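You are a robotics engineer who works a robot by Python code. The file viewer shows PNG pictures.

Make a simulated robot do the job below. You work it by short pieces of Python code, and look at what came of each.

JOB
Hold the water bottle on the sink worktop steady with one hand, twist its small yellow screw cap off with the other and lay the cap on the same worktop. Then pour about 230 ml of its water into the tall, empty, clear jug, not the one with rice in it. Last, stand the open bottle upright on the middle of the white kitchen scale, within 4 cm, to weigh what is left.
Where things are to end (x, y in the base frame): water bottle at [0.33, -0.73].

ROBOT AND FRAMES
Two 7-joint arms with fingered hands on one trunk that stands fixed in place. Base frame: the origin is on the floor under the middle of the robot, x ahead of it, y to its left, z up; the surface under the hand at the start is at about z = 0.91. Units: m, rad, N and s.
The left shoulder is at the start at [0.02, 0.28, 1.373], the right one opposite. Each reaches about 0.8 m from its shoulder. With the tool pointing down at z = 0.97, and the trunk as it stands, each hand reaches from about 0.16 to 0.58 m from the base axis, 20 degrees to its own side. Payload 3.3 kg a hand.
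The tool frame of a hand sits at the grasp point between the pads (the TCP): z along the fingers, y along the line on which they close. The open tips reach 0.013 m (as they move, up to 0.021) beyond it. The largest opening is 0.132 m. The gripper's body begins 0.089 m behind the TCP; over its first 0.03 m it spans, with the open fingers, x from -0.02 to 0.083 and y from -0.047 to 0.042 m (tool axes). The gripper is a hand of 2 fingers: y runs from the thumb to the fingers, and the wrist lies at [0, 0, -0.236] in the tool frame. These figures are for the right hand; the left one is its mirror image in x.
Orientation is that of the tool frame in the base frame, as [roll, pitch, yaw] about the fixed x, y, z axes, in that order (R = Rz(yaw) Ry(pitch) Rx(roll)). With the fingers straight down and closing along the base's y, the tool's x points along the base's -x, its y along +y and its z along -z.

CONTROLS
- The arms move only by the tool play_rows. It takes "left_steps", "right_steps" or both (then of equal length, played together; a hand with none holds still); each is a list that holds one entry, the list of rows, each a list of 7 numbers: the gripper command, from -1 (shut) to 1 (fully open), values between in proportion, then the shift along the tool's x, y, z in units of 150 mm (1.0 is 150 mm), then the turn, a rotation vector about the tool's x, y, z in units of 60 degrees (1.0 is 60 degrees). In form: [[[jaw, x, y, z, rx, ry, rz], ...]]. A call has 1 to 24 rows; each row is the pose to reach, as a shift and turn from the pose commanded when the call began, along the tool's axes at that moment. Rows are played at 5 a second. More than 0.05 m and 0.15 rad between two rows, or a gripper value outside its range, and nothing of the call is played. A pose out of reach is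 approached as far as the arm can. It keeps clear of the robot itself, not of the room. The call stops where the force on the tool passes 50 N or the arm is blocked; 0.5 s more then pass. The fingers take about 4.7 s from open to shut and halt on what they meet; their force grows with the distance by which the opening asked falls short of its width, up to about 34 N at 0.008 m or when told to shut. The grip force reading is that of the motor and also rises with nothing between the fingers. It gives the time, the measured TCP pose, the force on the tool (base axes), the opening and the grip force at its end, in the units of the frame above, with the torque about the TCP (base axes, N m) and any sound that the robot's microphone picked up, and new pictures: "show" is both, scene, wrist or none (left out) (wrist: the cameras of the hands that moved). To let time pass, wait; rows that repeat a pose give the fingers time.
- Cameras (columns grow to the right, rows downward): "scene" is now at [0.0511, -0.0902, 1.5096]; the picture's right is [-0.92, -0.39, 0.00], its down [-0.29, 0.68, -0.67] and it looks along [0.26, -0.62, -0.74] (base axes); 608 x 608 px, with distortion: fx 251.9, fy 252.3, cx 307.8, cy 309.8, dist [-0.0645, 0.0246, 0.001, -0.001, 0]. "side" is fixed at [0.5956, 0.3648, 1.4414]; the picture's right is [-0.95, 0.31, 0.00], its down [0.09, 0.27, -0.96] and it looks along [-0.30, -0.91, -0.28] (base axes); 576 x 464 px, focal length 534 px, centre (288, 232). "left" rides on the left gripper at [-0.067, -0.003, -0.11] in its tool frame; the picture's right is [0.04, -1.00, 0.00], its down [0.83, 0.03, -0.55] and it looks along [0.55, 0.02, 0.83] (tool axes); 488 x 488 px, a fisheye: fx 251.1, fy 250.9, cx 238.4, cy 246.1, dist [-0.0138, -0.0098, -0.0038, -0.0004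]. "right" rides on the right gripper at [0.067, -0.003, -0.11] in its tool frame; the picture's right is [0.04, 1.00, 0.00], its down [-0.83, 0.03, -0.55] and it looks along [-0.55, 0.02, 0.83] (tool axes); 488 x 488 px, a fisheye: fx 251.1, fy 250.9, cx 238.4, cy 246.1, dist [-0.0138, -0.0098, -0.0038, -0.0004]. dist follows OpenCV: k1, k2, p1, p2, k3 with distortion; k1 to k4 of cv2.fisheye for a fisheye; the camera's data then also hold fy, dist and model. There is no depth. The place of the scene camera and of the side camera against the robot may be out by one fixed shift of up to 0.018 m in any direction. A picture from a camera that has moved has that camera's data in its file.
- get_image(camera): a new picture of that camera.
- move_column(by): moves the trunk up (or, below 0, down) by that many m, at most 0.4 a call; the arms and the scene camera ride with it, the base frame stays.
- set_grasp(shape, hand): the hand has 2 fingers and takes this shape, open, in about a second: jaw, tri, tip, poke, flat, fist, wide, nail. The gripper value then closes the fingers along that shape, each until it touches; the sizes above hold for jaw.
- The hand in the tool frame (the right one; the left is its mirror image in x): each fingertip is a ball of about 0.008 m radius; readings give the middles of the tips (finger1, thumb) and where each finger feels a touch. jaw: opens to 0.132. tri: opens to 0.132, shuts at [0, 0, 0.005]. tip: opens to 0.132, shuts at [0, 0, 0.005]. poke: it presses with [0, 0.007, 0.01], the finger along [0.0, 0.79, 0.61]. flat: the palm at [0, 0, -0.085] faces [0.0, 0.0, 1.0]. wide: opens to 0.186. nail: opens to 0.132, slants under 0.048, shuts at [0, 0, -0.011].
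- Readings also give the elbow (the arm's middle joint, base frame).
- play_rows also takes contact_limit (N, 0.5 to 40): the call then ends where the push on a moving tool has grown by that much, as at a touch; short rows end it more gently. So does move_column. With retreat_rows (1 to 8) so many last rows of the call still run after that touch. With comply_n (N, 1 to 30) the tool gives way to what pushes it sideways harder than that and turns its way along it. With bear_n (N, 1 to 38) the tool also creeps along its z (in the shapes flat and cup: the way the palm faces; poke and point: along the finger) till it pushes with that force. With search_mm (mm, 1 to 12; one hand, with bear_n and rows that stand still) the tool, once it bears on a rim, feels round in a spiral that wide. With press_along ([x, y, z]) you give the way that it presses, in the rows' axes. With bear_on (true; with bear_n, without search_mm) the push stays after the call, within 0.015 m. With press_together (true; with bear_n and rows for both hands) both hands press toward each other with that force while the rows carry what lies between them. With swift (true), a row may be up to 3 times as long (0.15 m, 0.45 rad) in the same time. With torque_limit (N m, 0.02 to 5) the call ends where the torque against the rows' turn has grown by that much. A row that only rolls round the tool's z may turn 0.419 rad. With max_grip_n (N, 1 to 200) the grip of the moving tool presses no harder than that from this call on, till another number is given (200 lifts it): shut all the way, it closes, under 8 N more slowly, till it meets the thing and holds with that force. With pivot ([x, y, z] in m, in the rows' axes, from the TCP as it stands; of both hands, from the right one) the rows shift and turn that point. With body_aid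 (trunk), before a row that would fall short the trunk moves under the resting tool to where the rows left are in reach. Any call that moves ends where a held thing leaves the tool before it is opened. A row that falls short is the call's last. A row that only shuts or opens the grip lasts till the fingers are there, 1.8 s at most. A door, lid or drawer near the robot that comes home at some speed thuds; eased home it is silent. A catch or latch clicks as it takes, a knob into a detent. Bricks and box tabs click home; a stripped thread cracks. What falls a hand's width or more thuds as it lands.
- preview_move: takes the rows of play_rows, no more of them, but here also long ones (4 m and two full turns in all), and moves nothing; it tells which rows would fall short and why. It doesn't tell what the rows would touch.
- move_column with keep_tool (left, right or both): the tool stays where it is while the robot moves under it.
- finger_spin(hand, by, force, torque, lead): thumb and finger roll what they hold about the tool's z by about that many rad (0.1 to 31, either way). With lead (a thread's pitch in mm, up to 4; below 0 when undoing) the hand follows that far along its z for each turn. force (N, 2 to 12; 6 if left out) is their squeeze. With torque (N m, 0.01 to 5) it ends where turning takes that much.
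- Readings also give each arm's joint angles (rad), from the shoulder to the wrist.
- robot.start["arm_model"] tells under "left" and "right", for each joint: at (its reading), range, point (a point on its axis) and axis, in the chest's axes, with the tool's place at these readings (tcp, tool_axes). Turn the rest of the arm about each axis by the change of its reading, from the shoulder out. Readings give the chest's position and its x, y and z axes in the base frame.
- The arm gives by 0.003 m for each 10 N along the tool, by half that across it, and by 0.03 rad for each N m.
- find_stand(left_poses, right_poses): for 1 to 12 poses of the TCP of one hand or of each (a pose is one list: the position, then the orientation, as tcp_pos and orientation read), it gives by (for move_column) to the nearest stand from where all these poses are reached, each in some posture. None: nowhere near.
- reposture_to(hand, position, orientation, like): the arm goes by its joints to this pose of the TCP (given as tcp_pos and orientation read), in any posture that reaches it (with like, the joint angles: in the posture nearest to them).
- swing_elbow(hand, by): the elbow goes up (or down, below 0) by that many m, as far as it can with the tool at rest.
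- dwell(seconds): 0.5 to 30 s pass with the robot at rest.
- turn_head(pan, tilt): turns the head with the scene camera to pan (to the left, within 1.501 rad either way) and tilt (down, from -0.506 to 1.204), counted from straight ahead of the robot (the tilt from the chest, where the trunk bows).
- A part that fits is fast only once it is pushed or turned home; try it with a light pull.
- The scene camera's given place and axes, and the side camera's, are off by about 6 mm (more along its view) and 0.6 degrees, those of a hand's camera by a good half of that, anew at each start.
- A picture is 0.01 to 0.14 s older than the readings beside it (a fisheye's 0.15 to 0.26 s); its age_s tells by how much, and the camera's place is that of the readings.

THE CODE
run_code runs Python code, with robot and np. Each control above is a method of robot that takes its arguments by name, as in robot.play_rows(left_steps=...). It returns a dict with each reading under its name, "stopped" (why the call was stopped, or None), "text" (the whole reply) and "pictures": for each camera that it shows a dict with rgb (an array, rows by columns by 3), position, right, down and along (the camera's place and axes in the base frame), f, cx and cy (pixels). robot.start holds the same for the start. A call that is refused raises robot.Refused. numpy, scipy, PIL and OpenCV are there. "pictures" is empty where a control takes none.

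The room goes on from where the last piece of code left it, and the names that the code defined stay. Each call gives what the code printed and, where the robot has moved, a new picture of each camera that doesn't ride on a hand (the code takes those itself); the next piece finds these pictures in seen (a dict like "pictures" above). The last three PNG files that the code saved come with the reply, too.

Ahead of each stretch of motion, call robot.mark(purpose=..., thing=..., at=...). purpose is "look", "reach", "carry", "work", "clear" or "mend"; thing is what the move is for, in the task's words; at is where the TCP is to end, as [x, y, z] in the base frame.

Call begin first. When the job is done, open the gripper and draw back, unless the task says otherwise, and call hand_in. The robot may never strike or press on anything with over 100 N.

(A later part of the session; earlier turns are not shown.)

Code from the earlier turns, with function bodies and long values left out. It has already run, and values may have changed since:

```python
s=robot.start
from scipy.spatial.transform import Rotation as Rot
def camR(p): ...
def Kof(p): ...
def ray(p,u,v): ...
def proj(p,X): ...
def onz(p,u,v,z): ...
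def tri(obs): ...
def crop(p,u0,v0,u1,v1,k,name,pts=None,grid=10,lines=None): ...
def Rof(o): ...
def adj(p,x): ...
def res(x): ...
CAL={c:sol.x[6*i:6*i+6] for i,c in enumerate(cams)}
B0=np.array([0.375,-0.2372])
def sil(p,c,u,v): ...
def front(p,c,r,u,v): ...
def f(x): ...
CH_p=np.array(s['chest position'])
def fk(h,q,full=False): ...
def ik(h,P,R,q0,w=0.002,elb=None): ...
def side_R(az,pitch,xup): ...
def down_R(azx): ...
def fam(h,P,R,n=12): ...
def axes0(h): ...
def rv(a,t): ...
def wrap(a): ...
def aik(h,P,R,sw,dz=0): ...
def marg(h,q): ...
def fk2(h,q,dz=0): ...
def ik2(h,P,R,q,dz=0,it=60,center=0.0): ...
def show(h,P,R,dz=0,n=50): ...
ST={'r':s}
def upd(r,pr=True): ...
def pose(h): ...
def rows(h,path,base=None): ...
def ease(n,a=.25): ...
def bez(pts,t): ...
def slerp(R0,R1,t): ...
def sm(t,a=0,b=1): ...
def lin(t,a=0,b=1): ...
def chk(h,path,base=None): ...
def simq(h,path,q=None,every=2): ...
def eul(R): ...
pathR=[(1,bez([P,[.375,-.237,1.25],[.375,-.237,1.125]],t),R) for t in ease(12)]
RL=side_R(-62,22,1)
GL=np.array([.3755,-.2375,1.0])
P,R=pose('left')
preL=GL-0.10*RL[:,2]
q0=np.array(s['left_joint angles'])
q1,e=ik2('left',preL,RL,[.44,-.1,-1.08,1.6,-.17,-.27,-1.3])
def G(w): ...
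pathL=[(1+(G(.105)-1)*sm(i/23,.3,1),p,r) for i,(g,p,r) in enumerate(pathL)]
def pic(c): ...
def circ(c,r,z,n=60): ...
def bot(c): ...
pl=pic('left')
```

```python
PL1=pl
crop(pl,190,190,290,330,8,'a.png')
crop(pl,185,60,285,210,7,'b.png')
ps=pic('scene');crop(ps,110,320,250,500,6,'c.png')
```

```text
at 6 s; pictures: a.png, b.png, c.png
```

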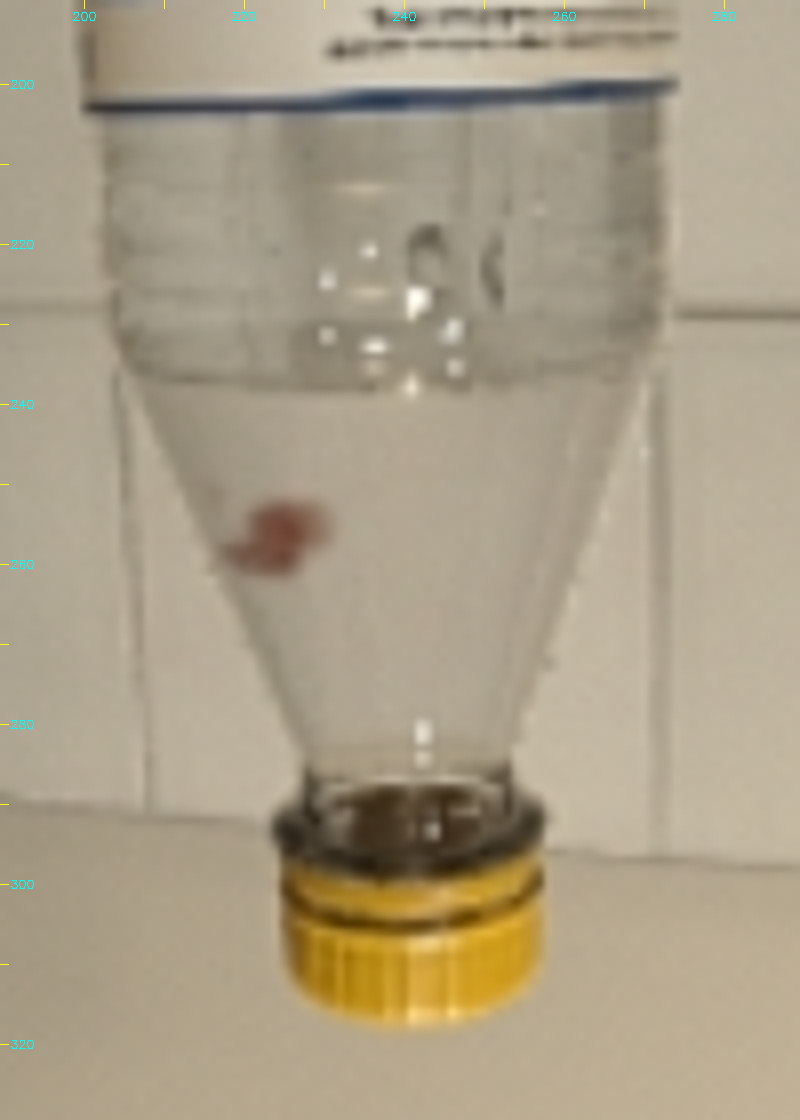

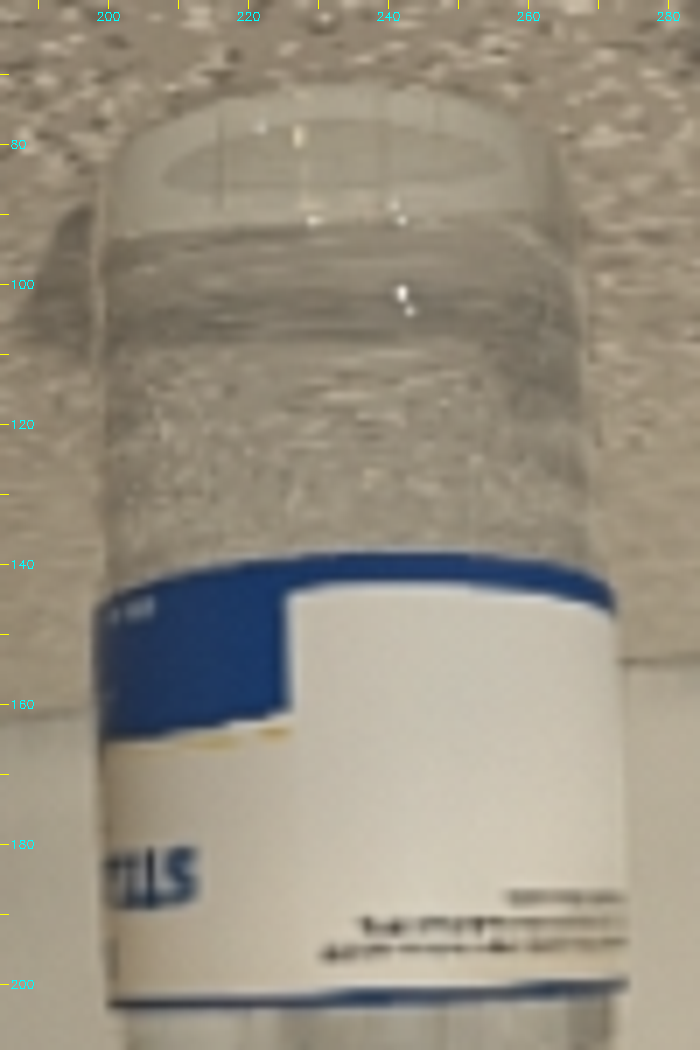

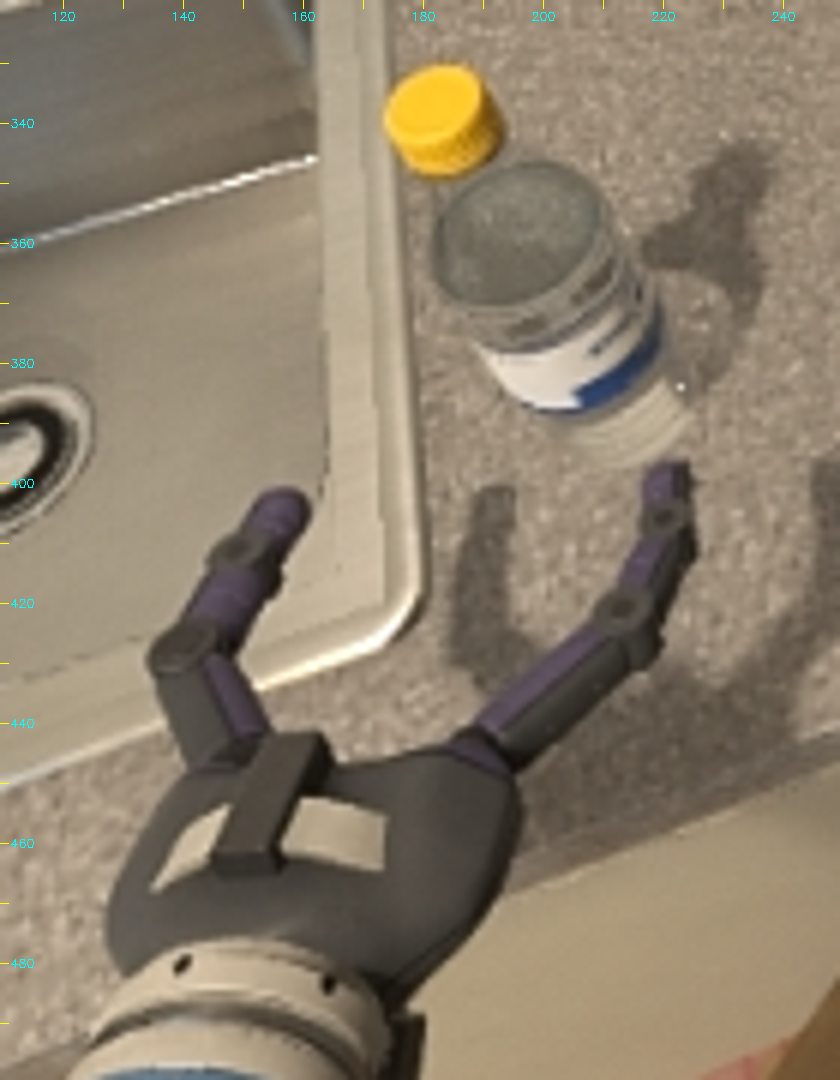

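```python
for a,b in [((199,88),(266,86)),((198.3,105),(268.5,103)),((199.8,135),(269.3,133)),((197.8,150),(272.6,148)),((200,202),(274.3,200)),((202.3,208),(272.3,206)),((203,228),(272.8,226)),((205,235),(271,233)),((213,251),(265,250)),((220,266),(259,265)),((227.5,284),(253.7,283)),((227.5,289),(253.7,288)),((223.7,294),(257.7,293)),((224.7,308),(257.3,307))]:
    A=sil(pl,B0,*a);B=sil(pl,B0,*b);print(a,np.round([A[0],B[0],abs(A[0]-B[0])/2,A[1],B[1]],4))
for u,v,r in [(233,71.3,.028),(236,138,.0327),(238,203,.0327),(239,238.5,.030),(241,299.5,.0155),(241,305.3,.0155),(241,317.3,.015)]: print(v,front(pl,B0,r,u,v))
P,R=pose('left')
def intool(p,h,u,v):
    P,R=pose(h);d=R.T@ray(p,u,v);o=R.T@(p['position']-P);return o-d*o[0]/d[0]
for uv in [(156,405),(149,412),(139,429),(148,447),(220,400),(221,407),(214,423),(191,444)]: print(uv,intool(ps,'left',*uv))
```

```text
(199, 88) [-0.0305  0.0304  0.0305  0.9131  0.9141]
(198.3, 105) [-0.0313  0.0314  0.0314  0.9309  0.9321]
(199.8, 135) [-0.0306  0.0303  0.0305  0.9601  0.9611]
(197.8, 150) [-0.0327  0.0325  0.0326  0.9738  0.975 ]
(200, 202) [-0.0329  0.032   0.0324  1.0197  1.0208]
(202.3, 208) [-0.0312  0.0301  0.0306  1.025   1.026 ]
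(203, 228) [-0.0317  0.0301  0.0309  1.0426  1.0435]
(205, 235) [-0.0303  0.0283  0.0293  1.0489  1.0498]
(213, 251) [-0.0242  0.0227  0.0234  1.064   1.0652]
(220, 266) [-0.0187  0.0169  0.0178  1.0785  1.0792]
(227.5, 284) [-0.0129  0.0116  0.0123  1.0966  1.0968]
(227.5, 289) [-0.0132  0.0115  0.0123  1.1016  1.1018]
(223.7, 294) [-0.0171  0.0152  0.0161  1.1064  1.107 ]
(224.7, 308) [-0.017   0.0145  0.0158  1.1212  1.1218]
71.3 [ 0.3632 -0.2118  0.91  ]
138 [ 0.3609 -0.2077  0.9715]
203 [ 0.3603 -0.208   1.0213]
238.5 [ 0.3612 -0.2106  1.0488]
299.5 [ 0.3672 -0.2238  1.1065]
305.3 [ 0.367  -0.2239  1.1122]
317.3 [ 0.3668 -0.2246  1.1249]
(156, 405) [ 0.     -0.0653  0.008 ]
(149, 412) [ 0.     -0.0711 -0.0082]
(139, 429) [ 0.     -0.0713 -0.045 ]
(148, 447) [ 0.     -0.0389 -0.0817]
(220, 400) [0.     0.0566 0.0082]
(221, 407) [ 0.      0.0623 -0.0097]
(214, 423) [ 0.      0.0576 -0.045 ]
(191, 444) [ 0.      0.0297 -0.0827]
at 6 s; pictures: none, as the robot has not moved
```

```python
B0=np.array([.3748,-.2373])
GL=np.r_[B0,1.0]-0.003*RL[:,2]
P,R=pose('left')
path=[(G(.105-.02*sm(t,.4,1)),P+(GL-P)*t,slerp(R,RL,t)) for t in ease(9,.35)]
chk('left',path)
r=upd(robot.play_rows(left_steps=rows('left',path)),False)
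print(r['left_tcp_pos'],GL,r['left_force'],r['stopped'])
pl=pic('left');crop(pl,0,0,488,488,2,'a.png',pts=proj(pl,bot(B0)),grid=20)
if not r['stopped'] and np.linalg.norm(np.array(r['left_tcp_pos'])-GL)<.004:
    r=upd(robot.play_rows(left_steps=[[[G(.07),0,0,0,0,0,0],[-1,0,0,0,0,0,0]]],max_grip_n=25))
    pl=pic('left');crop(pl,0,0,488,488,2,'b.png',pts=proj(pl,bot(B0)),grid=20)
```

```text
left 9 max step [0.0169 0.0004]
[0.3721, -0.2341, 1.0013] [ 0.3735 -0.2348  1.0011] [-0.9, -0.5, 0.0] None
time: 10.0
left_tcp_pos: [0.3725, -0.2341, 1.0013]
left_orientation: [-3.134, -1.189, -1.088]
left_force: [1.8, -0.6, -0.2]
left_mean force: [0.33, 0.07, 0.06]
left_moment: [0.03, -0.01, -0.01]
left_gripper_width: 0.0536
left_grip_force: 24.9
left_shape: jaw
left_fingertips: [[0.0002, 0.0331, 0.0055], [0.0, -0.0364, 0.0041]]
left_touch: [[0.0001, 0.0277, 0.0039], [-0.0003, -0.0307, 0.0053]]
left_joint angles: [1.014, -0.197, -2.068, 1.203, 0.291, -0.452, -0.26]
left_elbow: [0.2509, 0.1986, 1.2132]
right_tcp_pos: [0.3214, -0.3453, 1.3171]
right_orientation: [3.137, -0.002, 3.141]
right_force: [0.2, 0.0, -0.9]
right_mean force: [0.04, -0.01, 0.29]
right_moment: [0.0, 0.01, -0.03]
right_gripper_width: 0.1319
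right_grip_force: 0.0
right_shape: jaw
right_fingertips: [[-0.0002, 0.0741, 0.0056], [0.0001, -0.0741, 0.0049]]
right_joint angles: [-0.272, 2.557, 0.632, 1.897, -1.292, 0.911, 0.932]
right_elbow: [0.1111, -0.4272, 1.6096]
left joints allow a turn about the tool's z of: [0.524, -1.396]
trunk travel left (down, up): [-0.654, 0.107]
chest position: [0.0049, -0.0041, 1.3716]
chest axes: [[1.0, 0.0, -0.005], [0.0, 1.0, 0.0019], [0.005, -0.0019, 1.0]]
head pan, tilt: [-1.173, 0.836]
at 10 s; pictures: scene, side, a.png, b.png
```

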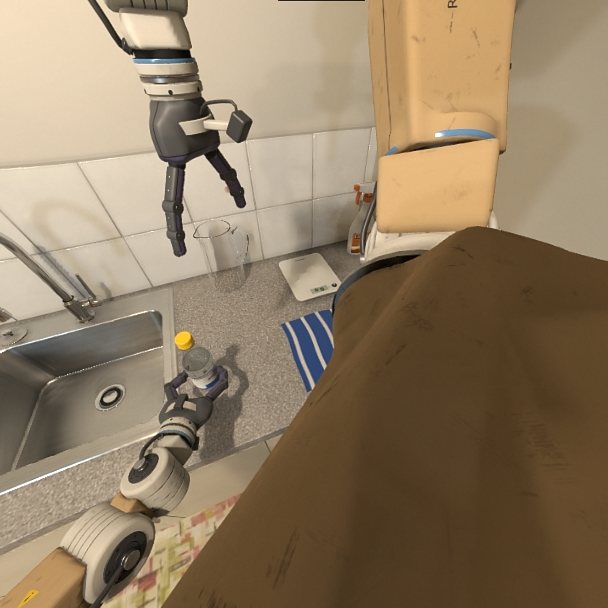

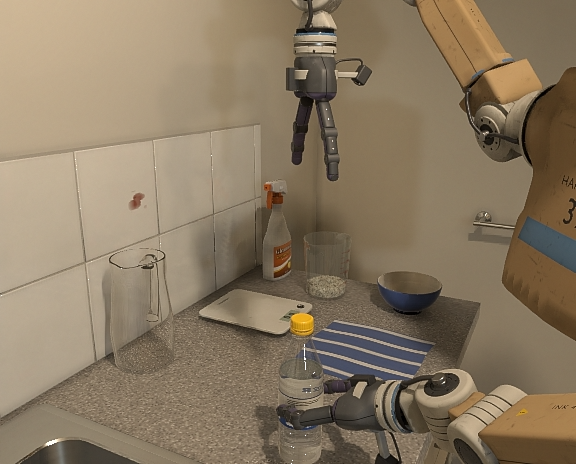

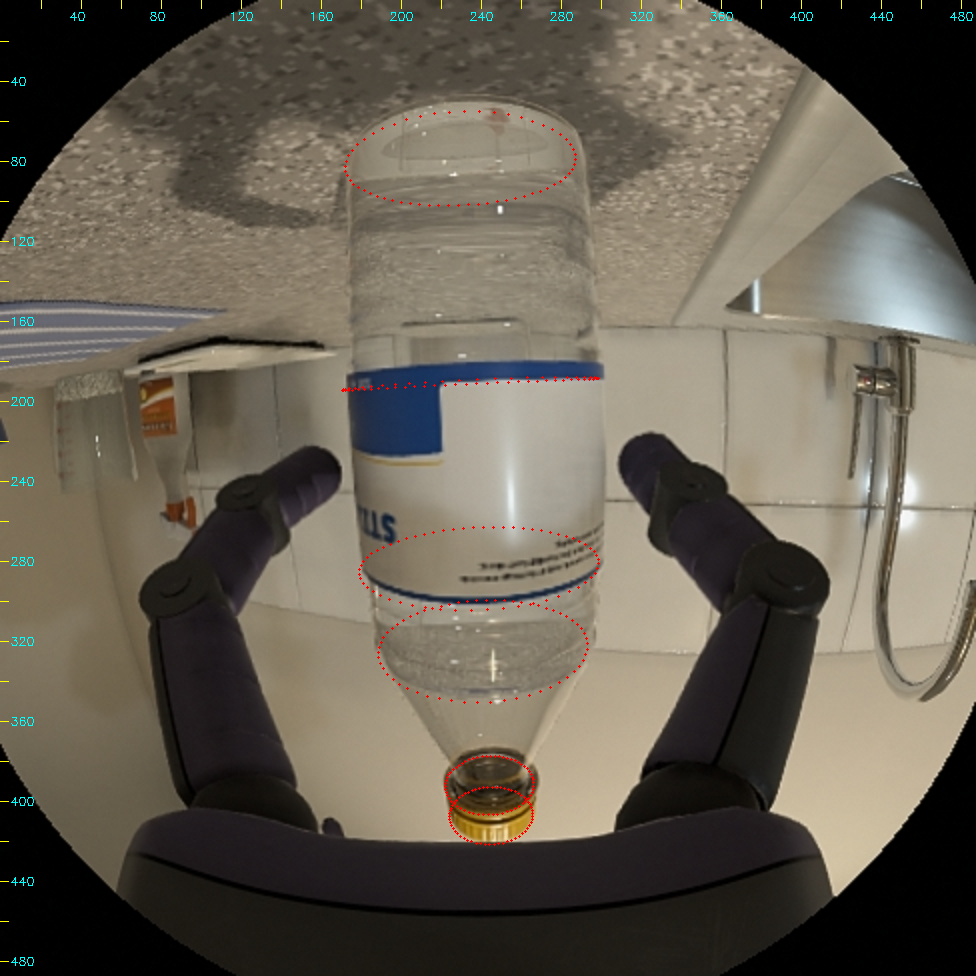

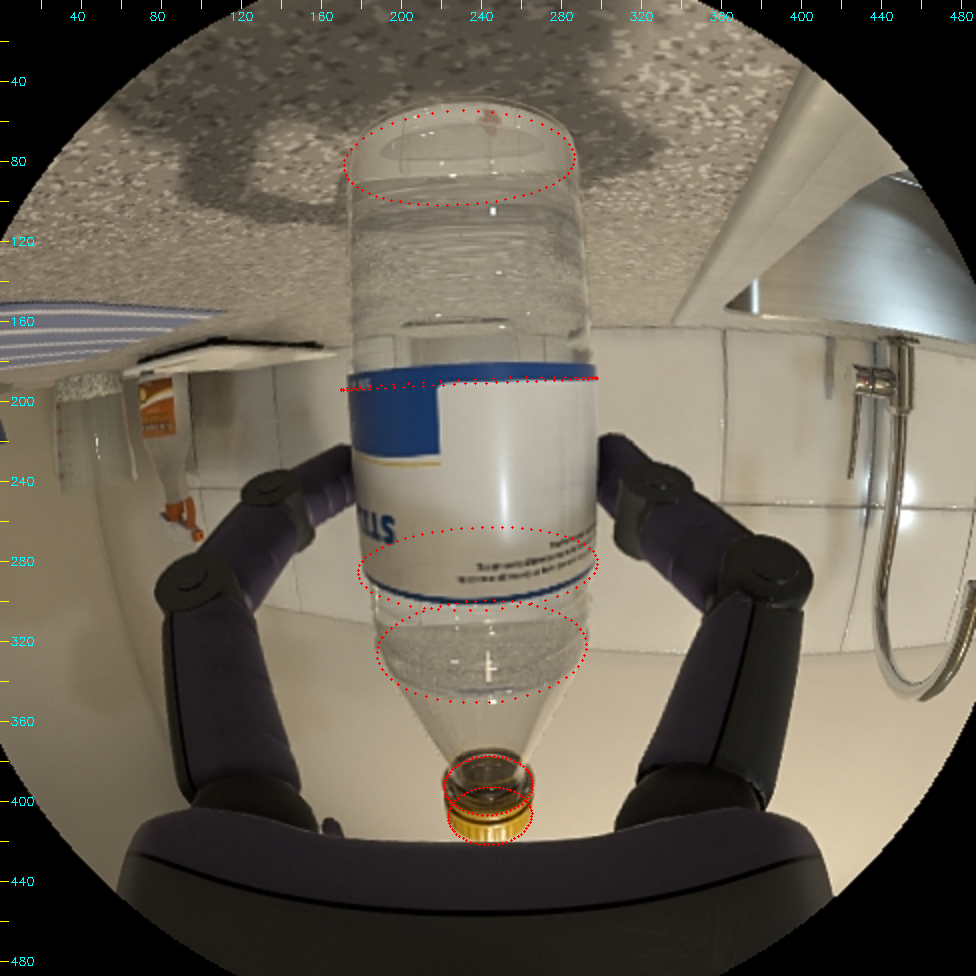

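```python
q0=np.array(ST['r']['right_joint angles']);PT=np.array([.375,-.24,1.23])
q1,e=ik2('right',PT,down_R(180),[2.3,.45,-2.2,1.85,-1.1,.6,1.35]);print(q1,e)
mn=9
for t in np.linspace(0,1,21):
    p,r_,pts,J=fk2('right',q0+(q1-q0)*t); mn=min(mn,*[(p+r_@[0,y,.013])[2] for y in (-.083,.083)])
print('lowest tip',mn)
assert mn>1.14
robot.mark(purpose='reach',thing='yellow screw cap',at=[.375,-.237,1.123])
upd(robot.set_grasp(shape='tip',hand='right'),False)
r=upd(robot.reposture_to(hand='right',position=[float(a) for a in PT],orientation=eul(down_R(180)),like=[float(a) for a in q1]))
pr=pic('right');crop(pr,0,0,488,488,2,'a.png',pts=proj(pr,circ(B0,.0155,1.1255)),grid=20)
```

```text
[ 2.4157  0.4381 -2.2004  1.8381 -1.1676  0.6658  1.2928] 4.938174359041037e-09
lowest tip 1.1497376220135727
Traceback (most recent call last):
  File "code16", line 11, in <module>
    r=upd(robot.reposture_to(hand='right',position=[float(a) for a in PT],orientation=eul(down_R(180)),like=[float(a) for a in q1]))
          ~~~~~~~~~~~~~~~~~~^^^^^^^^^^^^^^^^^^^^^^^^^^^^^^^^^^^^^^^^^^^^^^^^^^^^^^^^^^^^^^^^^^^^^^^^^^^^^^^^^^^^^^^^^^^^^^^^^^^^^^^
Refused: it found no way there; nothing moved
at 11 s; pictures: scene, side
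```

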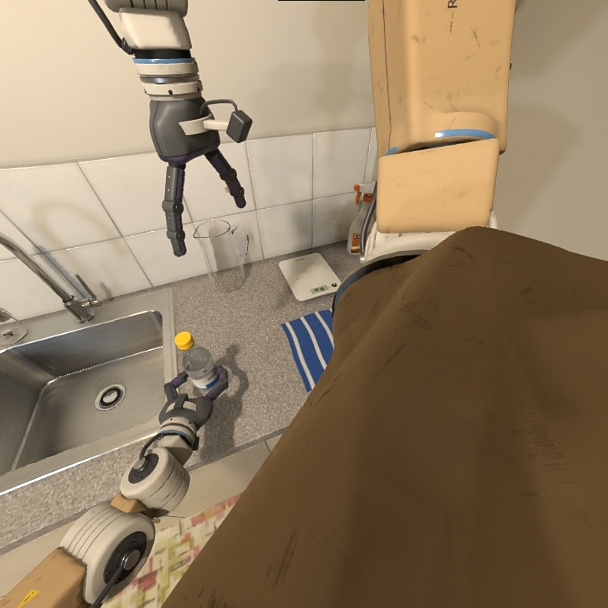

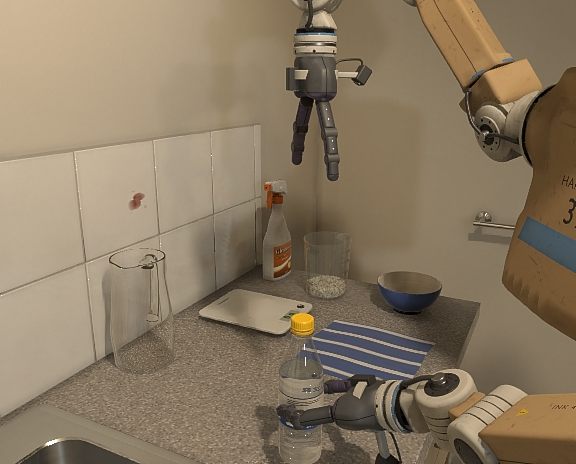

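```python
def jpath(h,q0,q1):
    ps=[];mn=9;dmin=9
    for t in np.linspace(0,1,31):
        p,r_,pts,J=fk2(h,q0+(q1-q0)*t);ps.append(p)
        for y in (-.074,.074):
            tp=p+r_@[0,y,.005]; mn=min(mn,tp[2]); dmin=min(dmin,np.linalg.norm(tp-np.r_[B0,min(tp[2],1.12)]))
    ps=np.array(ps);a,b=ps[0],ps[-1];u=np.clip((ps-a)@(b-a)/((b-a)@(b-a)),0,1)
    return np.round([np.linalg.norm(ps-(a+u[:,None]*(b-a)),axis=1).max(),min(a[2],b[2])-ps[:,2].min(),mn,dmin],3)
for PT in [[.375,-.24,1.23],[.375,-.24,1.19],[.375,-.24,1.17],[.375,-.28,1.19],[.375,-.30,1.18],[.36,-.33,1.18]]:
    for seed in [[2.07,.55,-1.85,1.86,-1.42,.35,1.3],[2.3,.45,-2.2,1.85,-1.1,.6,1.35]]:
        q1,e=ik2('right',np.array(PT),down_R(180),seed);print(PT,np.round(q1,2),round(e,4),jpath('right',q0,q1))
```

```text
[0.375, -0.24, 1.23] [ 2.23  0.51 -1.9   1.79 -1.47  0.56  1.21] 0.0 [0.118 0.024 1.154 0.071]
[0.375, -0.24, 1.23] [ 2.42  0.44 -2.2   1.84 -1.17  0.67  1.29] 0.0 [0.107 0.022 1.161 0.063]
[0.375, -0.24, 1.19] [ 2.1   0.54 -1.85  1.84 -1.46  0.43  1.26] 0.0 [0.127 0.016 1.129 0.062]
[0.375, -0.24, 1.19] [ 2.33  0.46 -2.21  1.89 -1.11  0.55  1.34] 0.0 [0.113 0.016 1.136 0.044]
[0.375, -0.24, 1.17] [ 2.06  0.55 -1.86  1.86 -1.43  0.39  1.28] 0.0 [0.132 0.014 1.116 0.059]
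[0.375, -0.24, 1.17] [ 2.28  0.46 -2.22  1.91 -1.09  0.5   1.36] 0.0 [0.118 0.013 1.121 0.04 ]
[0.375, -0.28, 1.19] [ 2.14  0.64 -1.91  1.85 -1.47  0.43  1.15] 0.0 [0.135 0.022 1.124 0.072]
[0.375, -0.28, 1.19] [ 2.36  0.55 -2.28  1.9  -1.13  0.54  1.23] 0.0 [0.121 0.021 1.127 0.057]
[0.375, -0.3, 1.18] [ 2.12  0.7  -1.93  1.86 -1.47  0.4   1.1 ] 0.0 [0.141 0.022 1.116 0.056]
[0.375, -0.3, 1.18] [ 2.36  0.6  -2.32  1.9  -1.13  0.51  1.18] 0.0 [0.127 0.023 1.116 0.056]
[0.36, -0.33, 1.18] [ 2.18  0.8  -1.98  1.93 -1.47  0.4   1.06] 0.0 [0.142 0.023 1.116 0.057]
[0.36, -0.33, 1.18] [ 2.41  0.69 -2.36  1.96 -1.16  0.49  1.12] 0.0 [0.13  0.024 1.114 0.056]
at 11 s; pictures: none, as the robot has not moved
```

```python
done=False
for PT in [[.375,-.24,1.21],[.375,-.26,1.21],[.375,-.28,1.21],[.39,-.30,1.21],[.37,-.33,1.21]]:
    for seed in [[2.2,.5,-2.05,1.86,-1.27,.5,1.3],[2.4,.4,-2.35,1.85,-1.0,.6,1.35]]:
        q1,e=ik2('right',np.array(PT),down_R(180),seed)
        try:
            r=upd(robot.reposture_to(hand='right',position=PT,orientation=eul(down_R(180)),like=[float(a) for a in q1]));done=True;print(PT,q1);break
        except robot.Refused as ex: print(PT,np.round(q1,2),ex)
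    if done:break
if done:
    pr=pic('right');crop(pr,0,0,488,488,2,'a.png',pts=proj(pr,circ(B0,.0155,1.1255)),grid=20)
```

```text
[0.375, -0.24, 1.21] [ 2.27  0.5  -2.04  1.84 -1.31  0.55  1.28] it found no way there; nothing moved
[0.375, -0.24, 1.21] [ 2.44  0.41 -2.32  1.88 -1.01  0.64  1.36] it found no way there; nothing moved
[0.375, -0.26, 1.21] [ 2.28  0.55 -2.06  1.85 -1.32  0.55  1.22] it found no way there; nothing moved
[0.375, -0.26, 1.21] [ 2.46  0.45 -2.36  1.89 -1.02  0.64  1.3 ] it found no way there; nothing moved
[0.375, -0.28, 1.21] [ 2.3   0.59 -2.09  1.85 -1.34  0.54  1.16] it found no way there; nothing moved
[0.375, -0.28, 1.21] [ 2.48  0.49 -2.4   1.89 -1.03  0.64  1.25] it found no way there; nothing moved
[0.39, -0.3, 1.21] [ 2.3   0.6  -2.14  1.76 -1.35  0.55  1.05] it found no way there; nothing moved
[0.39, -0.3, 1.21] [ 2.47  0.49 -2.45  1.81 -1.03  0.65  1.15] it found no way there; nothing moved
[0.37, -0.33, 1.21] [ 2.35  0.71 -2.16  1.85 -1.38  0.53  1.02] it found no way there; nothing moved
[0.37, -0.33, 1.21] [ 2.53  0.59 -2.5   1.9  -1.06  0.63  1.1 ] it found no way there; nothing moved
at 11 s; pictures: scene, side
```

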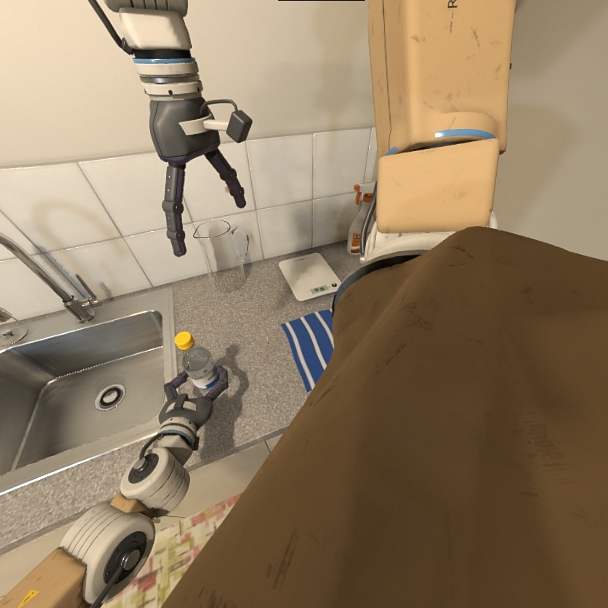

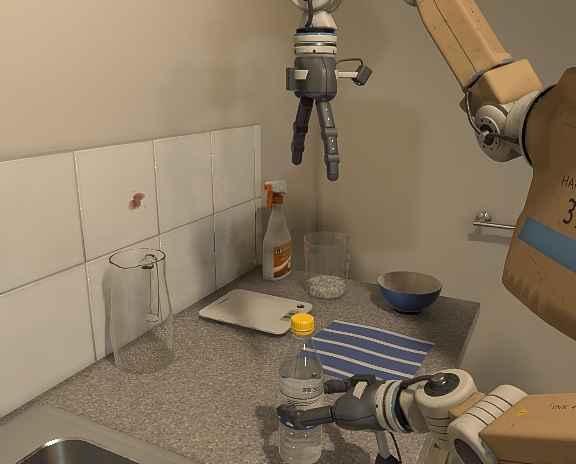

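```python
done=False
for PT in [[.375,-.24,1.26],[.375,-.27,1.27],[.375,-.24,1.30],[.36,-.29,1.30],[.34,-.33,1.27],[.33,-.34,1.32],[.36,-.38,1.24],[.36,-.38,1.17]]:
    for seed in [[2.3,.5,-2.1,1.86,-1.27,.6,1.3]]:
        q1,e=ik2('right',np.array(PT),down_R(180),seed)
        for k in range(6): q1,e=ik2('right',np.array(PT),down_R(180),q1,center=.003)
        try:
            r=upd(robot.reposture_to(hand='right',position=PT,orientation=eul(down_R(180)),like=[float(a) for a in q1]));done=True;print(PT,q1);break
        except robot.Refused as ex: print(PT,np.round(q1,2),jpath('right',q0,q1),ex)
    if done:break
if done:
    pr=pic('right');crop(pr,0,0,488,488,2,'a.png',pts=proj(pr,circ(B0,.0155,1.1255)),grid=20)
```

```text
[0.375, -0.24, 1.26] [ 2.49  0.41 -2.22  1.78 -1.19  0.76  1.24] [0.104 0.028 1.176 0.078] it found no way there; nothing moved
[0.375, -0.27, 1.27] [ 2.54  0.46 -2.28  1.77 -1.22  0.78  1.14] [0.108 0.038 1.174 0.078] it found no way there; nothing moved
[0.375, -0.24, 1.3] [ 2.59  0.35 -2.28  1.69 -1.21  0.89  1.16] [0.1   0.043 1.192 0.094] it found no way there; nothing moved
[0.36, -0.29, 1.3] [ 2.65  0.48 -2.34  1.78 -1.27  0.86  1.06] [0.107 0.051 1.186 0.097] it found no way there; nothing moved
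[0.34, -0.33, 1.27] [ 2.66  0.65 -2.36  1.92 -1.3   0.74  1.04] [0.118 0.042 1.171 0.109] it found no way there; nothing moved
[0.33, -0.34, 1.32] [ 2.8   0.58 -2.44  1.83 -1.36  0.9   0.89] [0.114 0.068 1.189 0.121] it found no way there; nothing moved
time: 16.7
left_tcp_pos: [0.3723, -0.2342, 1.0012]
left_orientation: [-3.134, -1.188, -1.087]
left_force: [0.8, -0.2, 0.0]
left_moment: [0.0, 0.0, 0.03]
left_gripper_width: 0.0536
left_grip_force: 24.6
left_shape: jaw
left_fingertips: [[0.0002, 0.0331, 0.0055], [0.0, -0.0364, 0.0041]]
left_touch: [[0.0005, 0.0285, 0.0033], [0.0003, -0.031, 0.0053]]
left_joint angles: [1.016, -0.197, -2.073, 1.206, 0.293, -0.454, -0.255]
left_elbow: [0.253, 0.2, 1.2125]
right_tcp_pos: [0.3592, -0.3792, 1.2405]
right_orientation: [3.138, 0.001, 3.141]
right_force: [-0.8, -0.3, -0.4]
right_moment: [0.01, 0.01, -0.01]
right_gripper_width: 0.1319
right_grip_force: 0.0
right_shape: tip
right_fingertips: [[-0.0002, 0.0741, 0.0056], [0.0001, -0.0741, 0.0049]]
right_joint angles: [2.592, 0.74, -2.429, 1.84, -1.33, 0.641, 0.862]
right_elbow: [0.1594, -0.4606, 1.5555]
trunk travel left (down, up): [-0.654, 0.107]
chest position: [0.0048, -0.0027, 1.3732]
chest axes: [[1.0, 0.0, -0.0051], [0.0, 1.0, 0.0021], [0.0051, -0.0021, 1.0]]
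head pan, tilt: [-1.173, 0.836]
[0.36, -0.38, 1.24] [ 2.568   0.7357 -2.42    1.8123 -1.3409  0.6389  0.8422]
at 17 s; pictures: scene, side, a.png
```

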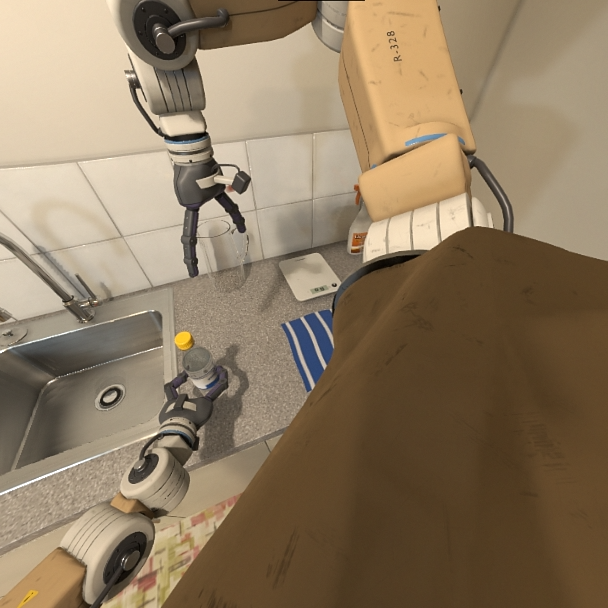

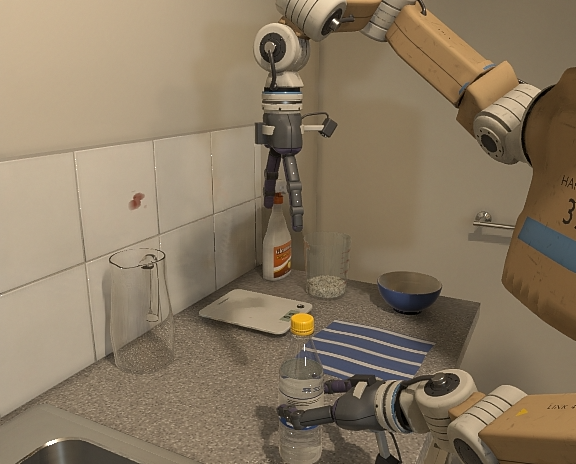

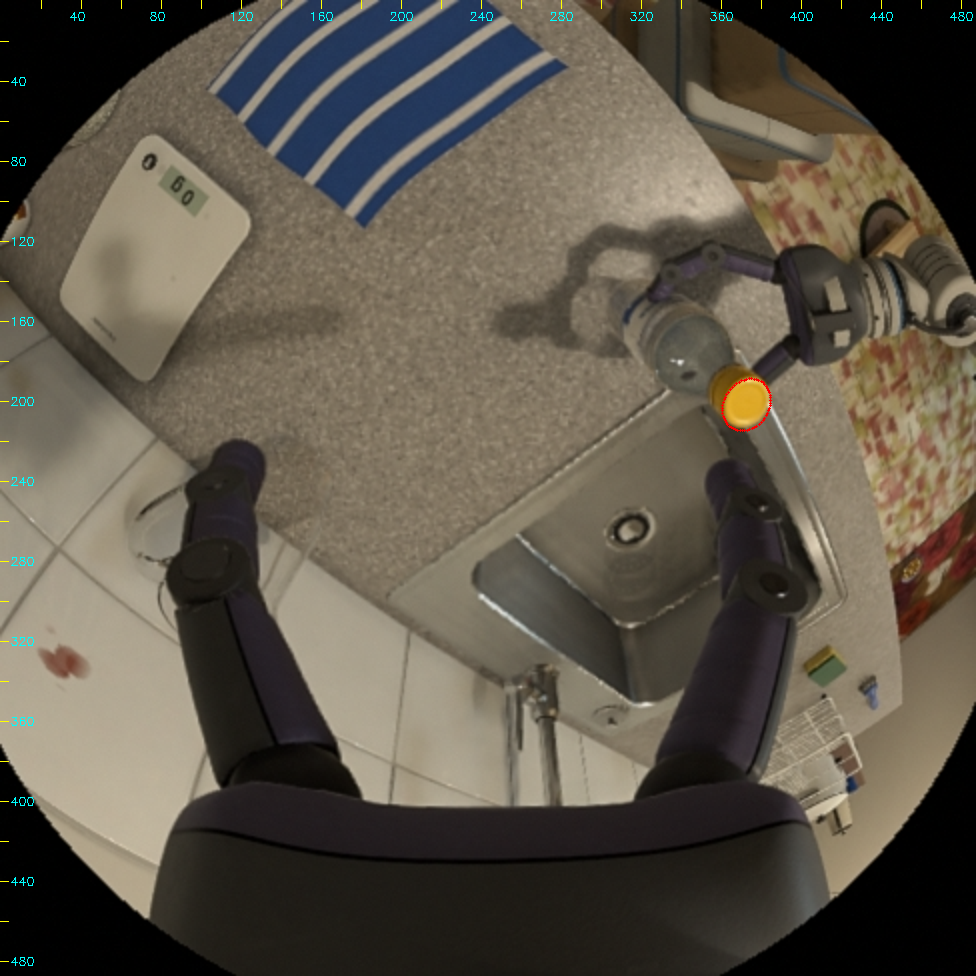

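```python
P,R=pose('right');RC=down_R(180);T=np.r_[B0,1.15]
path=[(G(.132+(.055-.132)*(i+1)/13),bez([P,np.r_[B0,1.21],T],t),slerp(R,RC,t)) for i,t in enumerate(ease(13,.3))]
chk('right',path)
pv=robot.preview_move(right_steps=rows('right',path+[(G(.055),np.r_[B0,1.123],RC)]));print(pv['text'])
if 'every row' in pv['text']:
    r=upd(robot.play_rows(right_steps=rows('right',path)))
    pr=pic('right');crop(pr,140,130,340,300,5,'a.png',pts=proj(pr,circ(B0,.0155,1.1255)))
    def tips(h):
        P,R=pose(h);return P+np.array(ST['r'][h+'_fingertips'])@R.T
    pd=pic('side');crop(pd,260,260,350,360,9,'b.png',pts=proj(pd,np.r_[circ(B0,.0155,1.1255),tips('right')]))
    ps=pic('scene');crop(ps,150,290,230,370,10,'c.png',pts=proj(ps,np.r_[circ(B0,.0155,1.1255),tips('right')]))
```

```text
right 13 max step [0.0242 0.0004]
every row is in reach
right fingertips at the last pose, as now bent (base frame): [[0.375, -0.165, 1.117], [0.375, -0.313, 1.117]]
time: 19.8
left_tcp_pos: [0.3723, -0.2342, 1.0012]
left_orientation: [-3.134, -1.188, -1.087]
left_force: [0.1, 0.1, 0.2]
left_moment: [-0.01, 0.01, -0.03]
left_gripper_width: 0.0536
left_grip_force: 25.1
left_shape: jaw
left_fingertips: [[0.0002, 0.0331, 0.0055], [0.0, -0.0364, 0.0041]]
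left_touch: [[0.0008, 0.0273, 0.004], [0.0, -0.0304, 0.0044]]
left_joint angles: [1.018, -0.199, -2.072, 1.208, 0.291, -0.457, -0.255]
left_elbow: [0.253, 0.2, 1.2125]
right_tcp_pos: [0.3742, -0.2391, 1.1487]
right_orientation: [-3.14, -0.001, 3.139]
right_force: [-0.9, 0.2, -0.2]
right_moment: [0.02, 0.02, 0.01]
right_gripper_width: 0.0468
right_grip_force: 0.0
right_shape: tip
right_fingertips: [[0.0, 0.0268, 0.0042], [-0.0002, -0.0319, 0.0041]]
right_joint angles: [2.224, 0.469, -2.199, 1.927, -1.093, 0.431, 1.382]
right_elbow: [0.2451, -0.3891, 1.5234]
right joints allow a turn about the tool's z of: [1.571, -4.363]
trunk travel left (down, up): [-0.654, 0.107]
chest position: [0.0046, -0.003, 1.3713]
chest axes: [[1.0, 0.0, -0.0055], [0.0, 1.0, 0.0015], [0.0055, -0.0015, 1.0]]
head pan, tilt: [-1.173, 0.836]
at 20 s; pictures: scene, side, a.png, b.png, c.png
```

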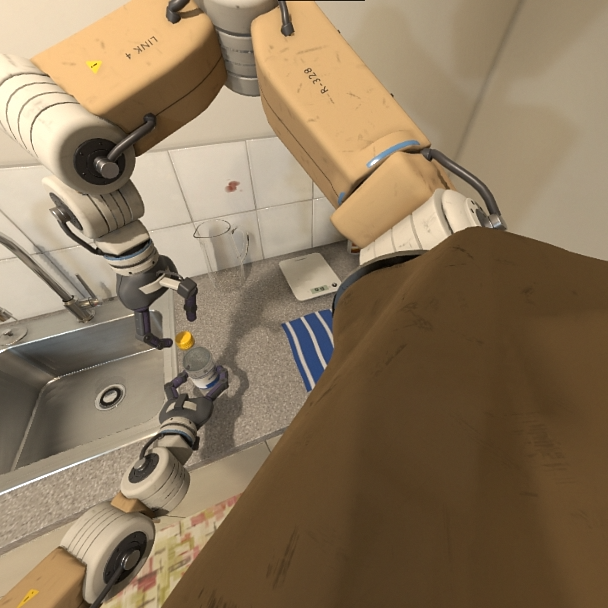

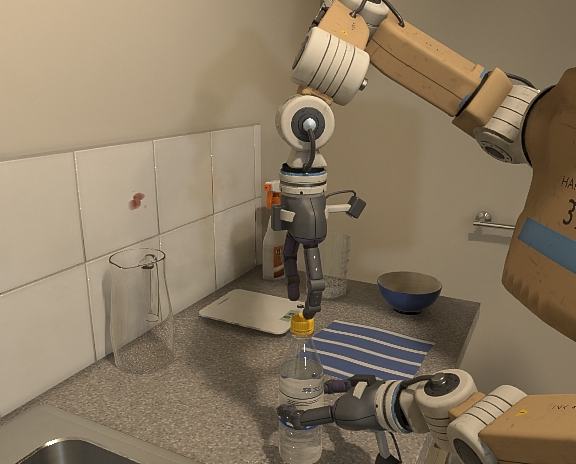

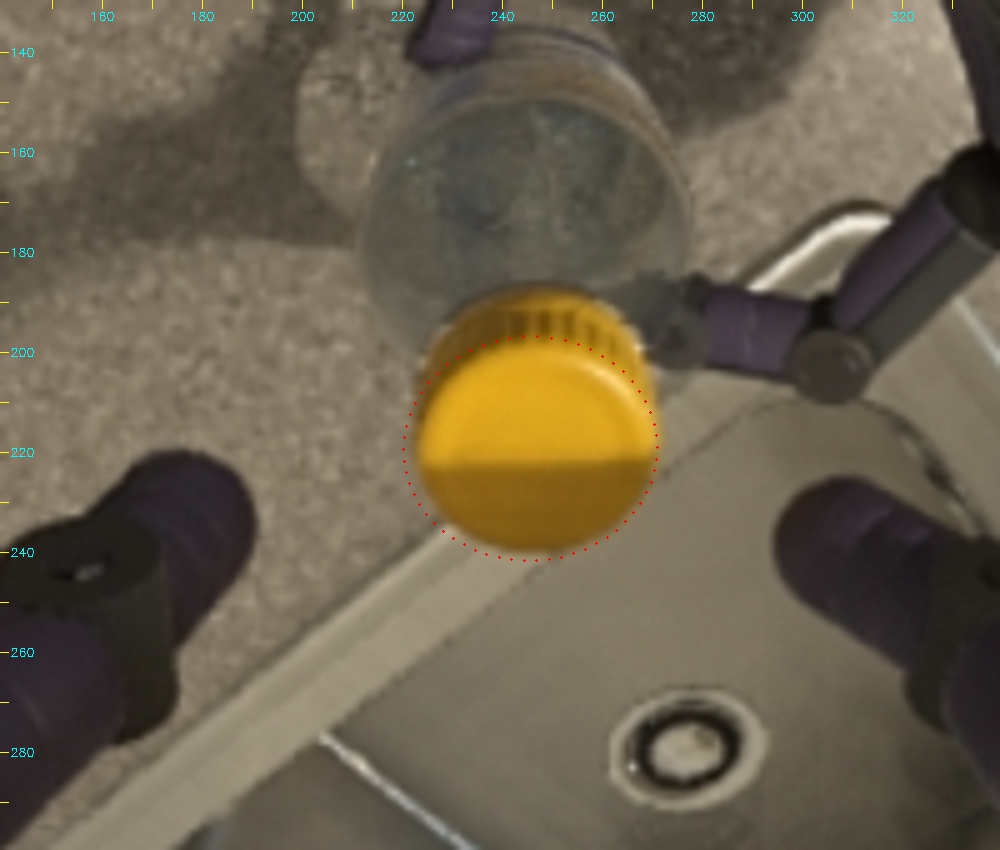

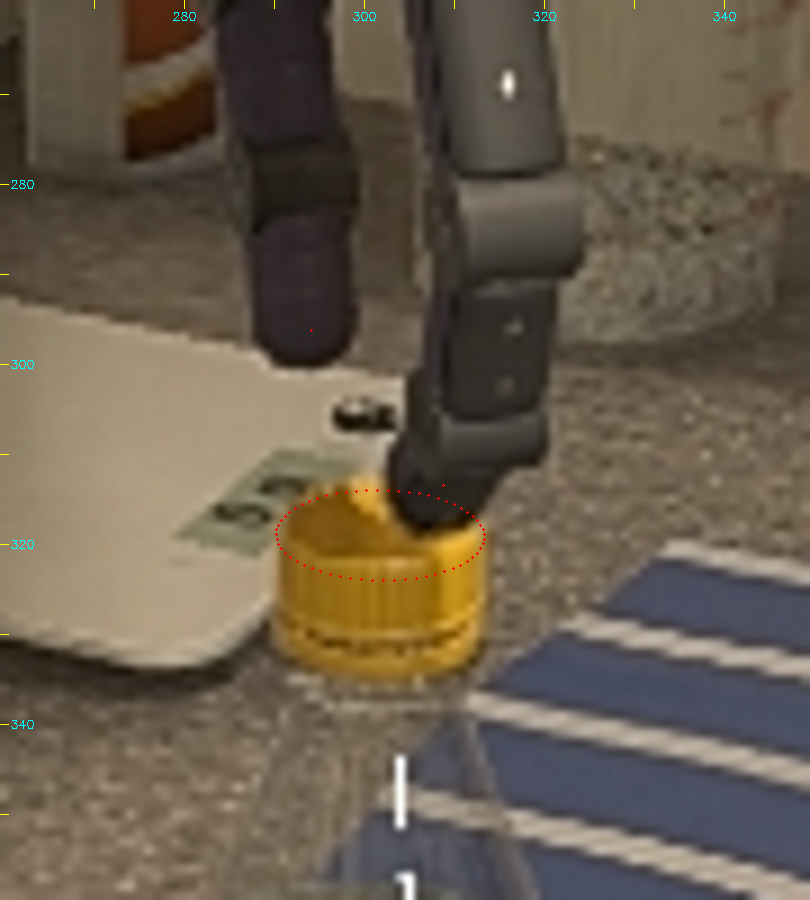

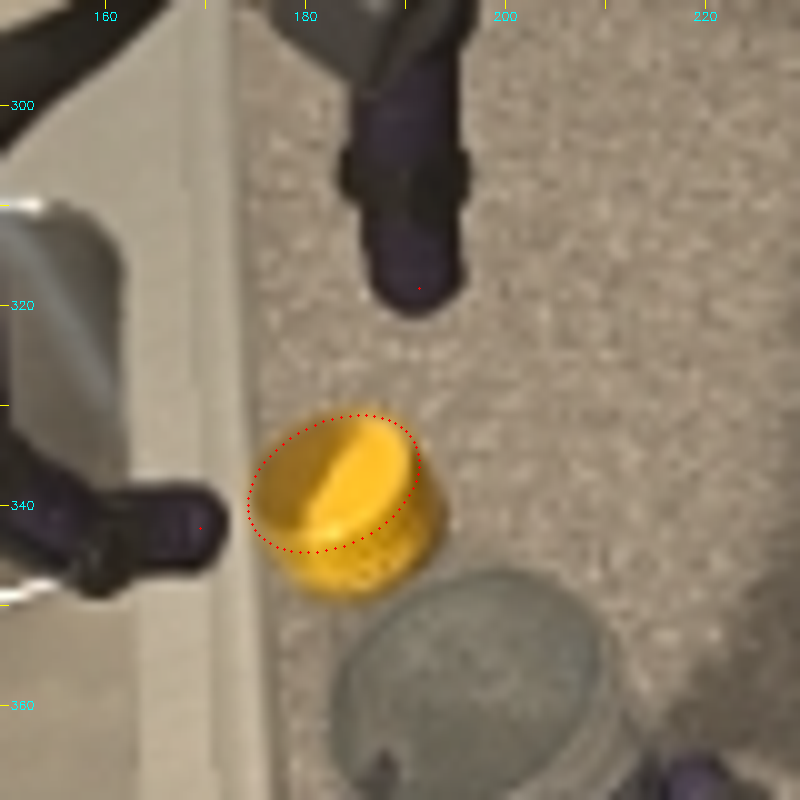

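```python
P,R=pose('right');T=np.array([.3742,-.2356,1.1238])
path=[(G(.055),P+(T-P)*np.array([min(1,2*t),min(1,2*t),t]),slerp(R,RC,t)) for t in ease(4,.4)]
r=upd(robot.play_rows(right_steps=rows('right',path)),False)
print(r['right_tcp_pos'],r['right_force'],r['right_fingertips'],r['stopped'])
pr=pic('right');crop(pr,140,150,340,320,5,'a.png',pts=proj(pr,np.r_[circ(B0,.0155,1.1255),tips('right')]))
pd=pic('side');crop(pd,260,260,350,360,9,'b.png',pts=proj(pd,np.r_[circ(B0,.0155,1.1255),tips('right')]))
pl=pic('left');crop(pl,180,340,310,440,7,'c.png')
```

```text
[0.3758, -0.2374, 1.1258] [-1.4, -0.8, -0.1] [[-0.001, 0.0349, 0.0051], [-0.0005, -0.0369, 0.0044]] None
at 21 s; pictures: scene, side, a.png, b.png, c.png
```

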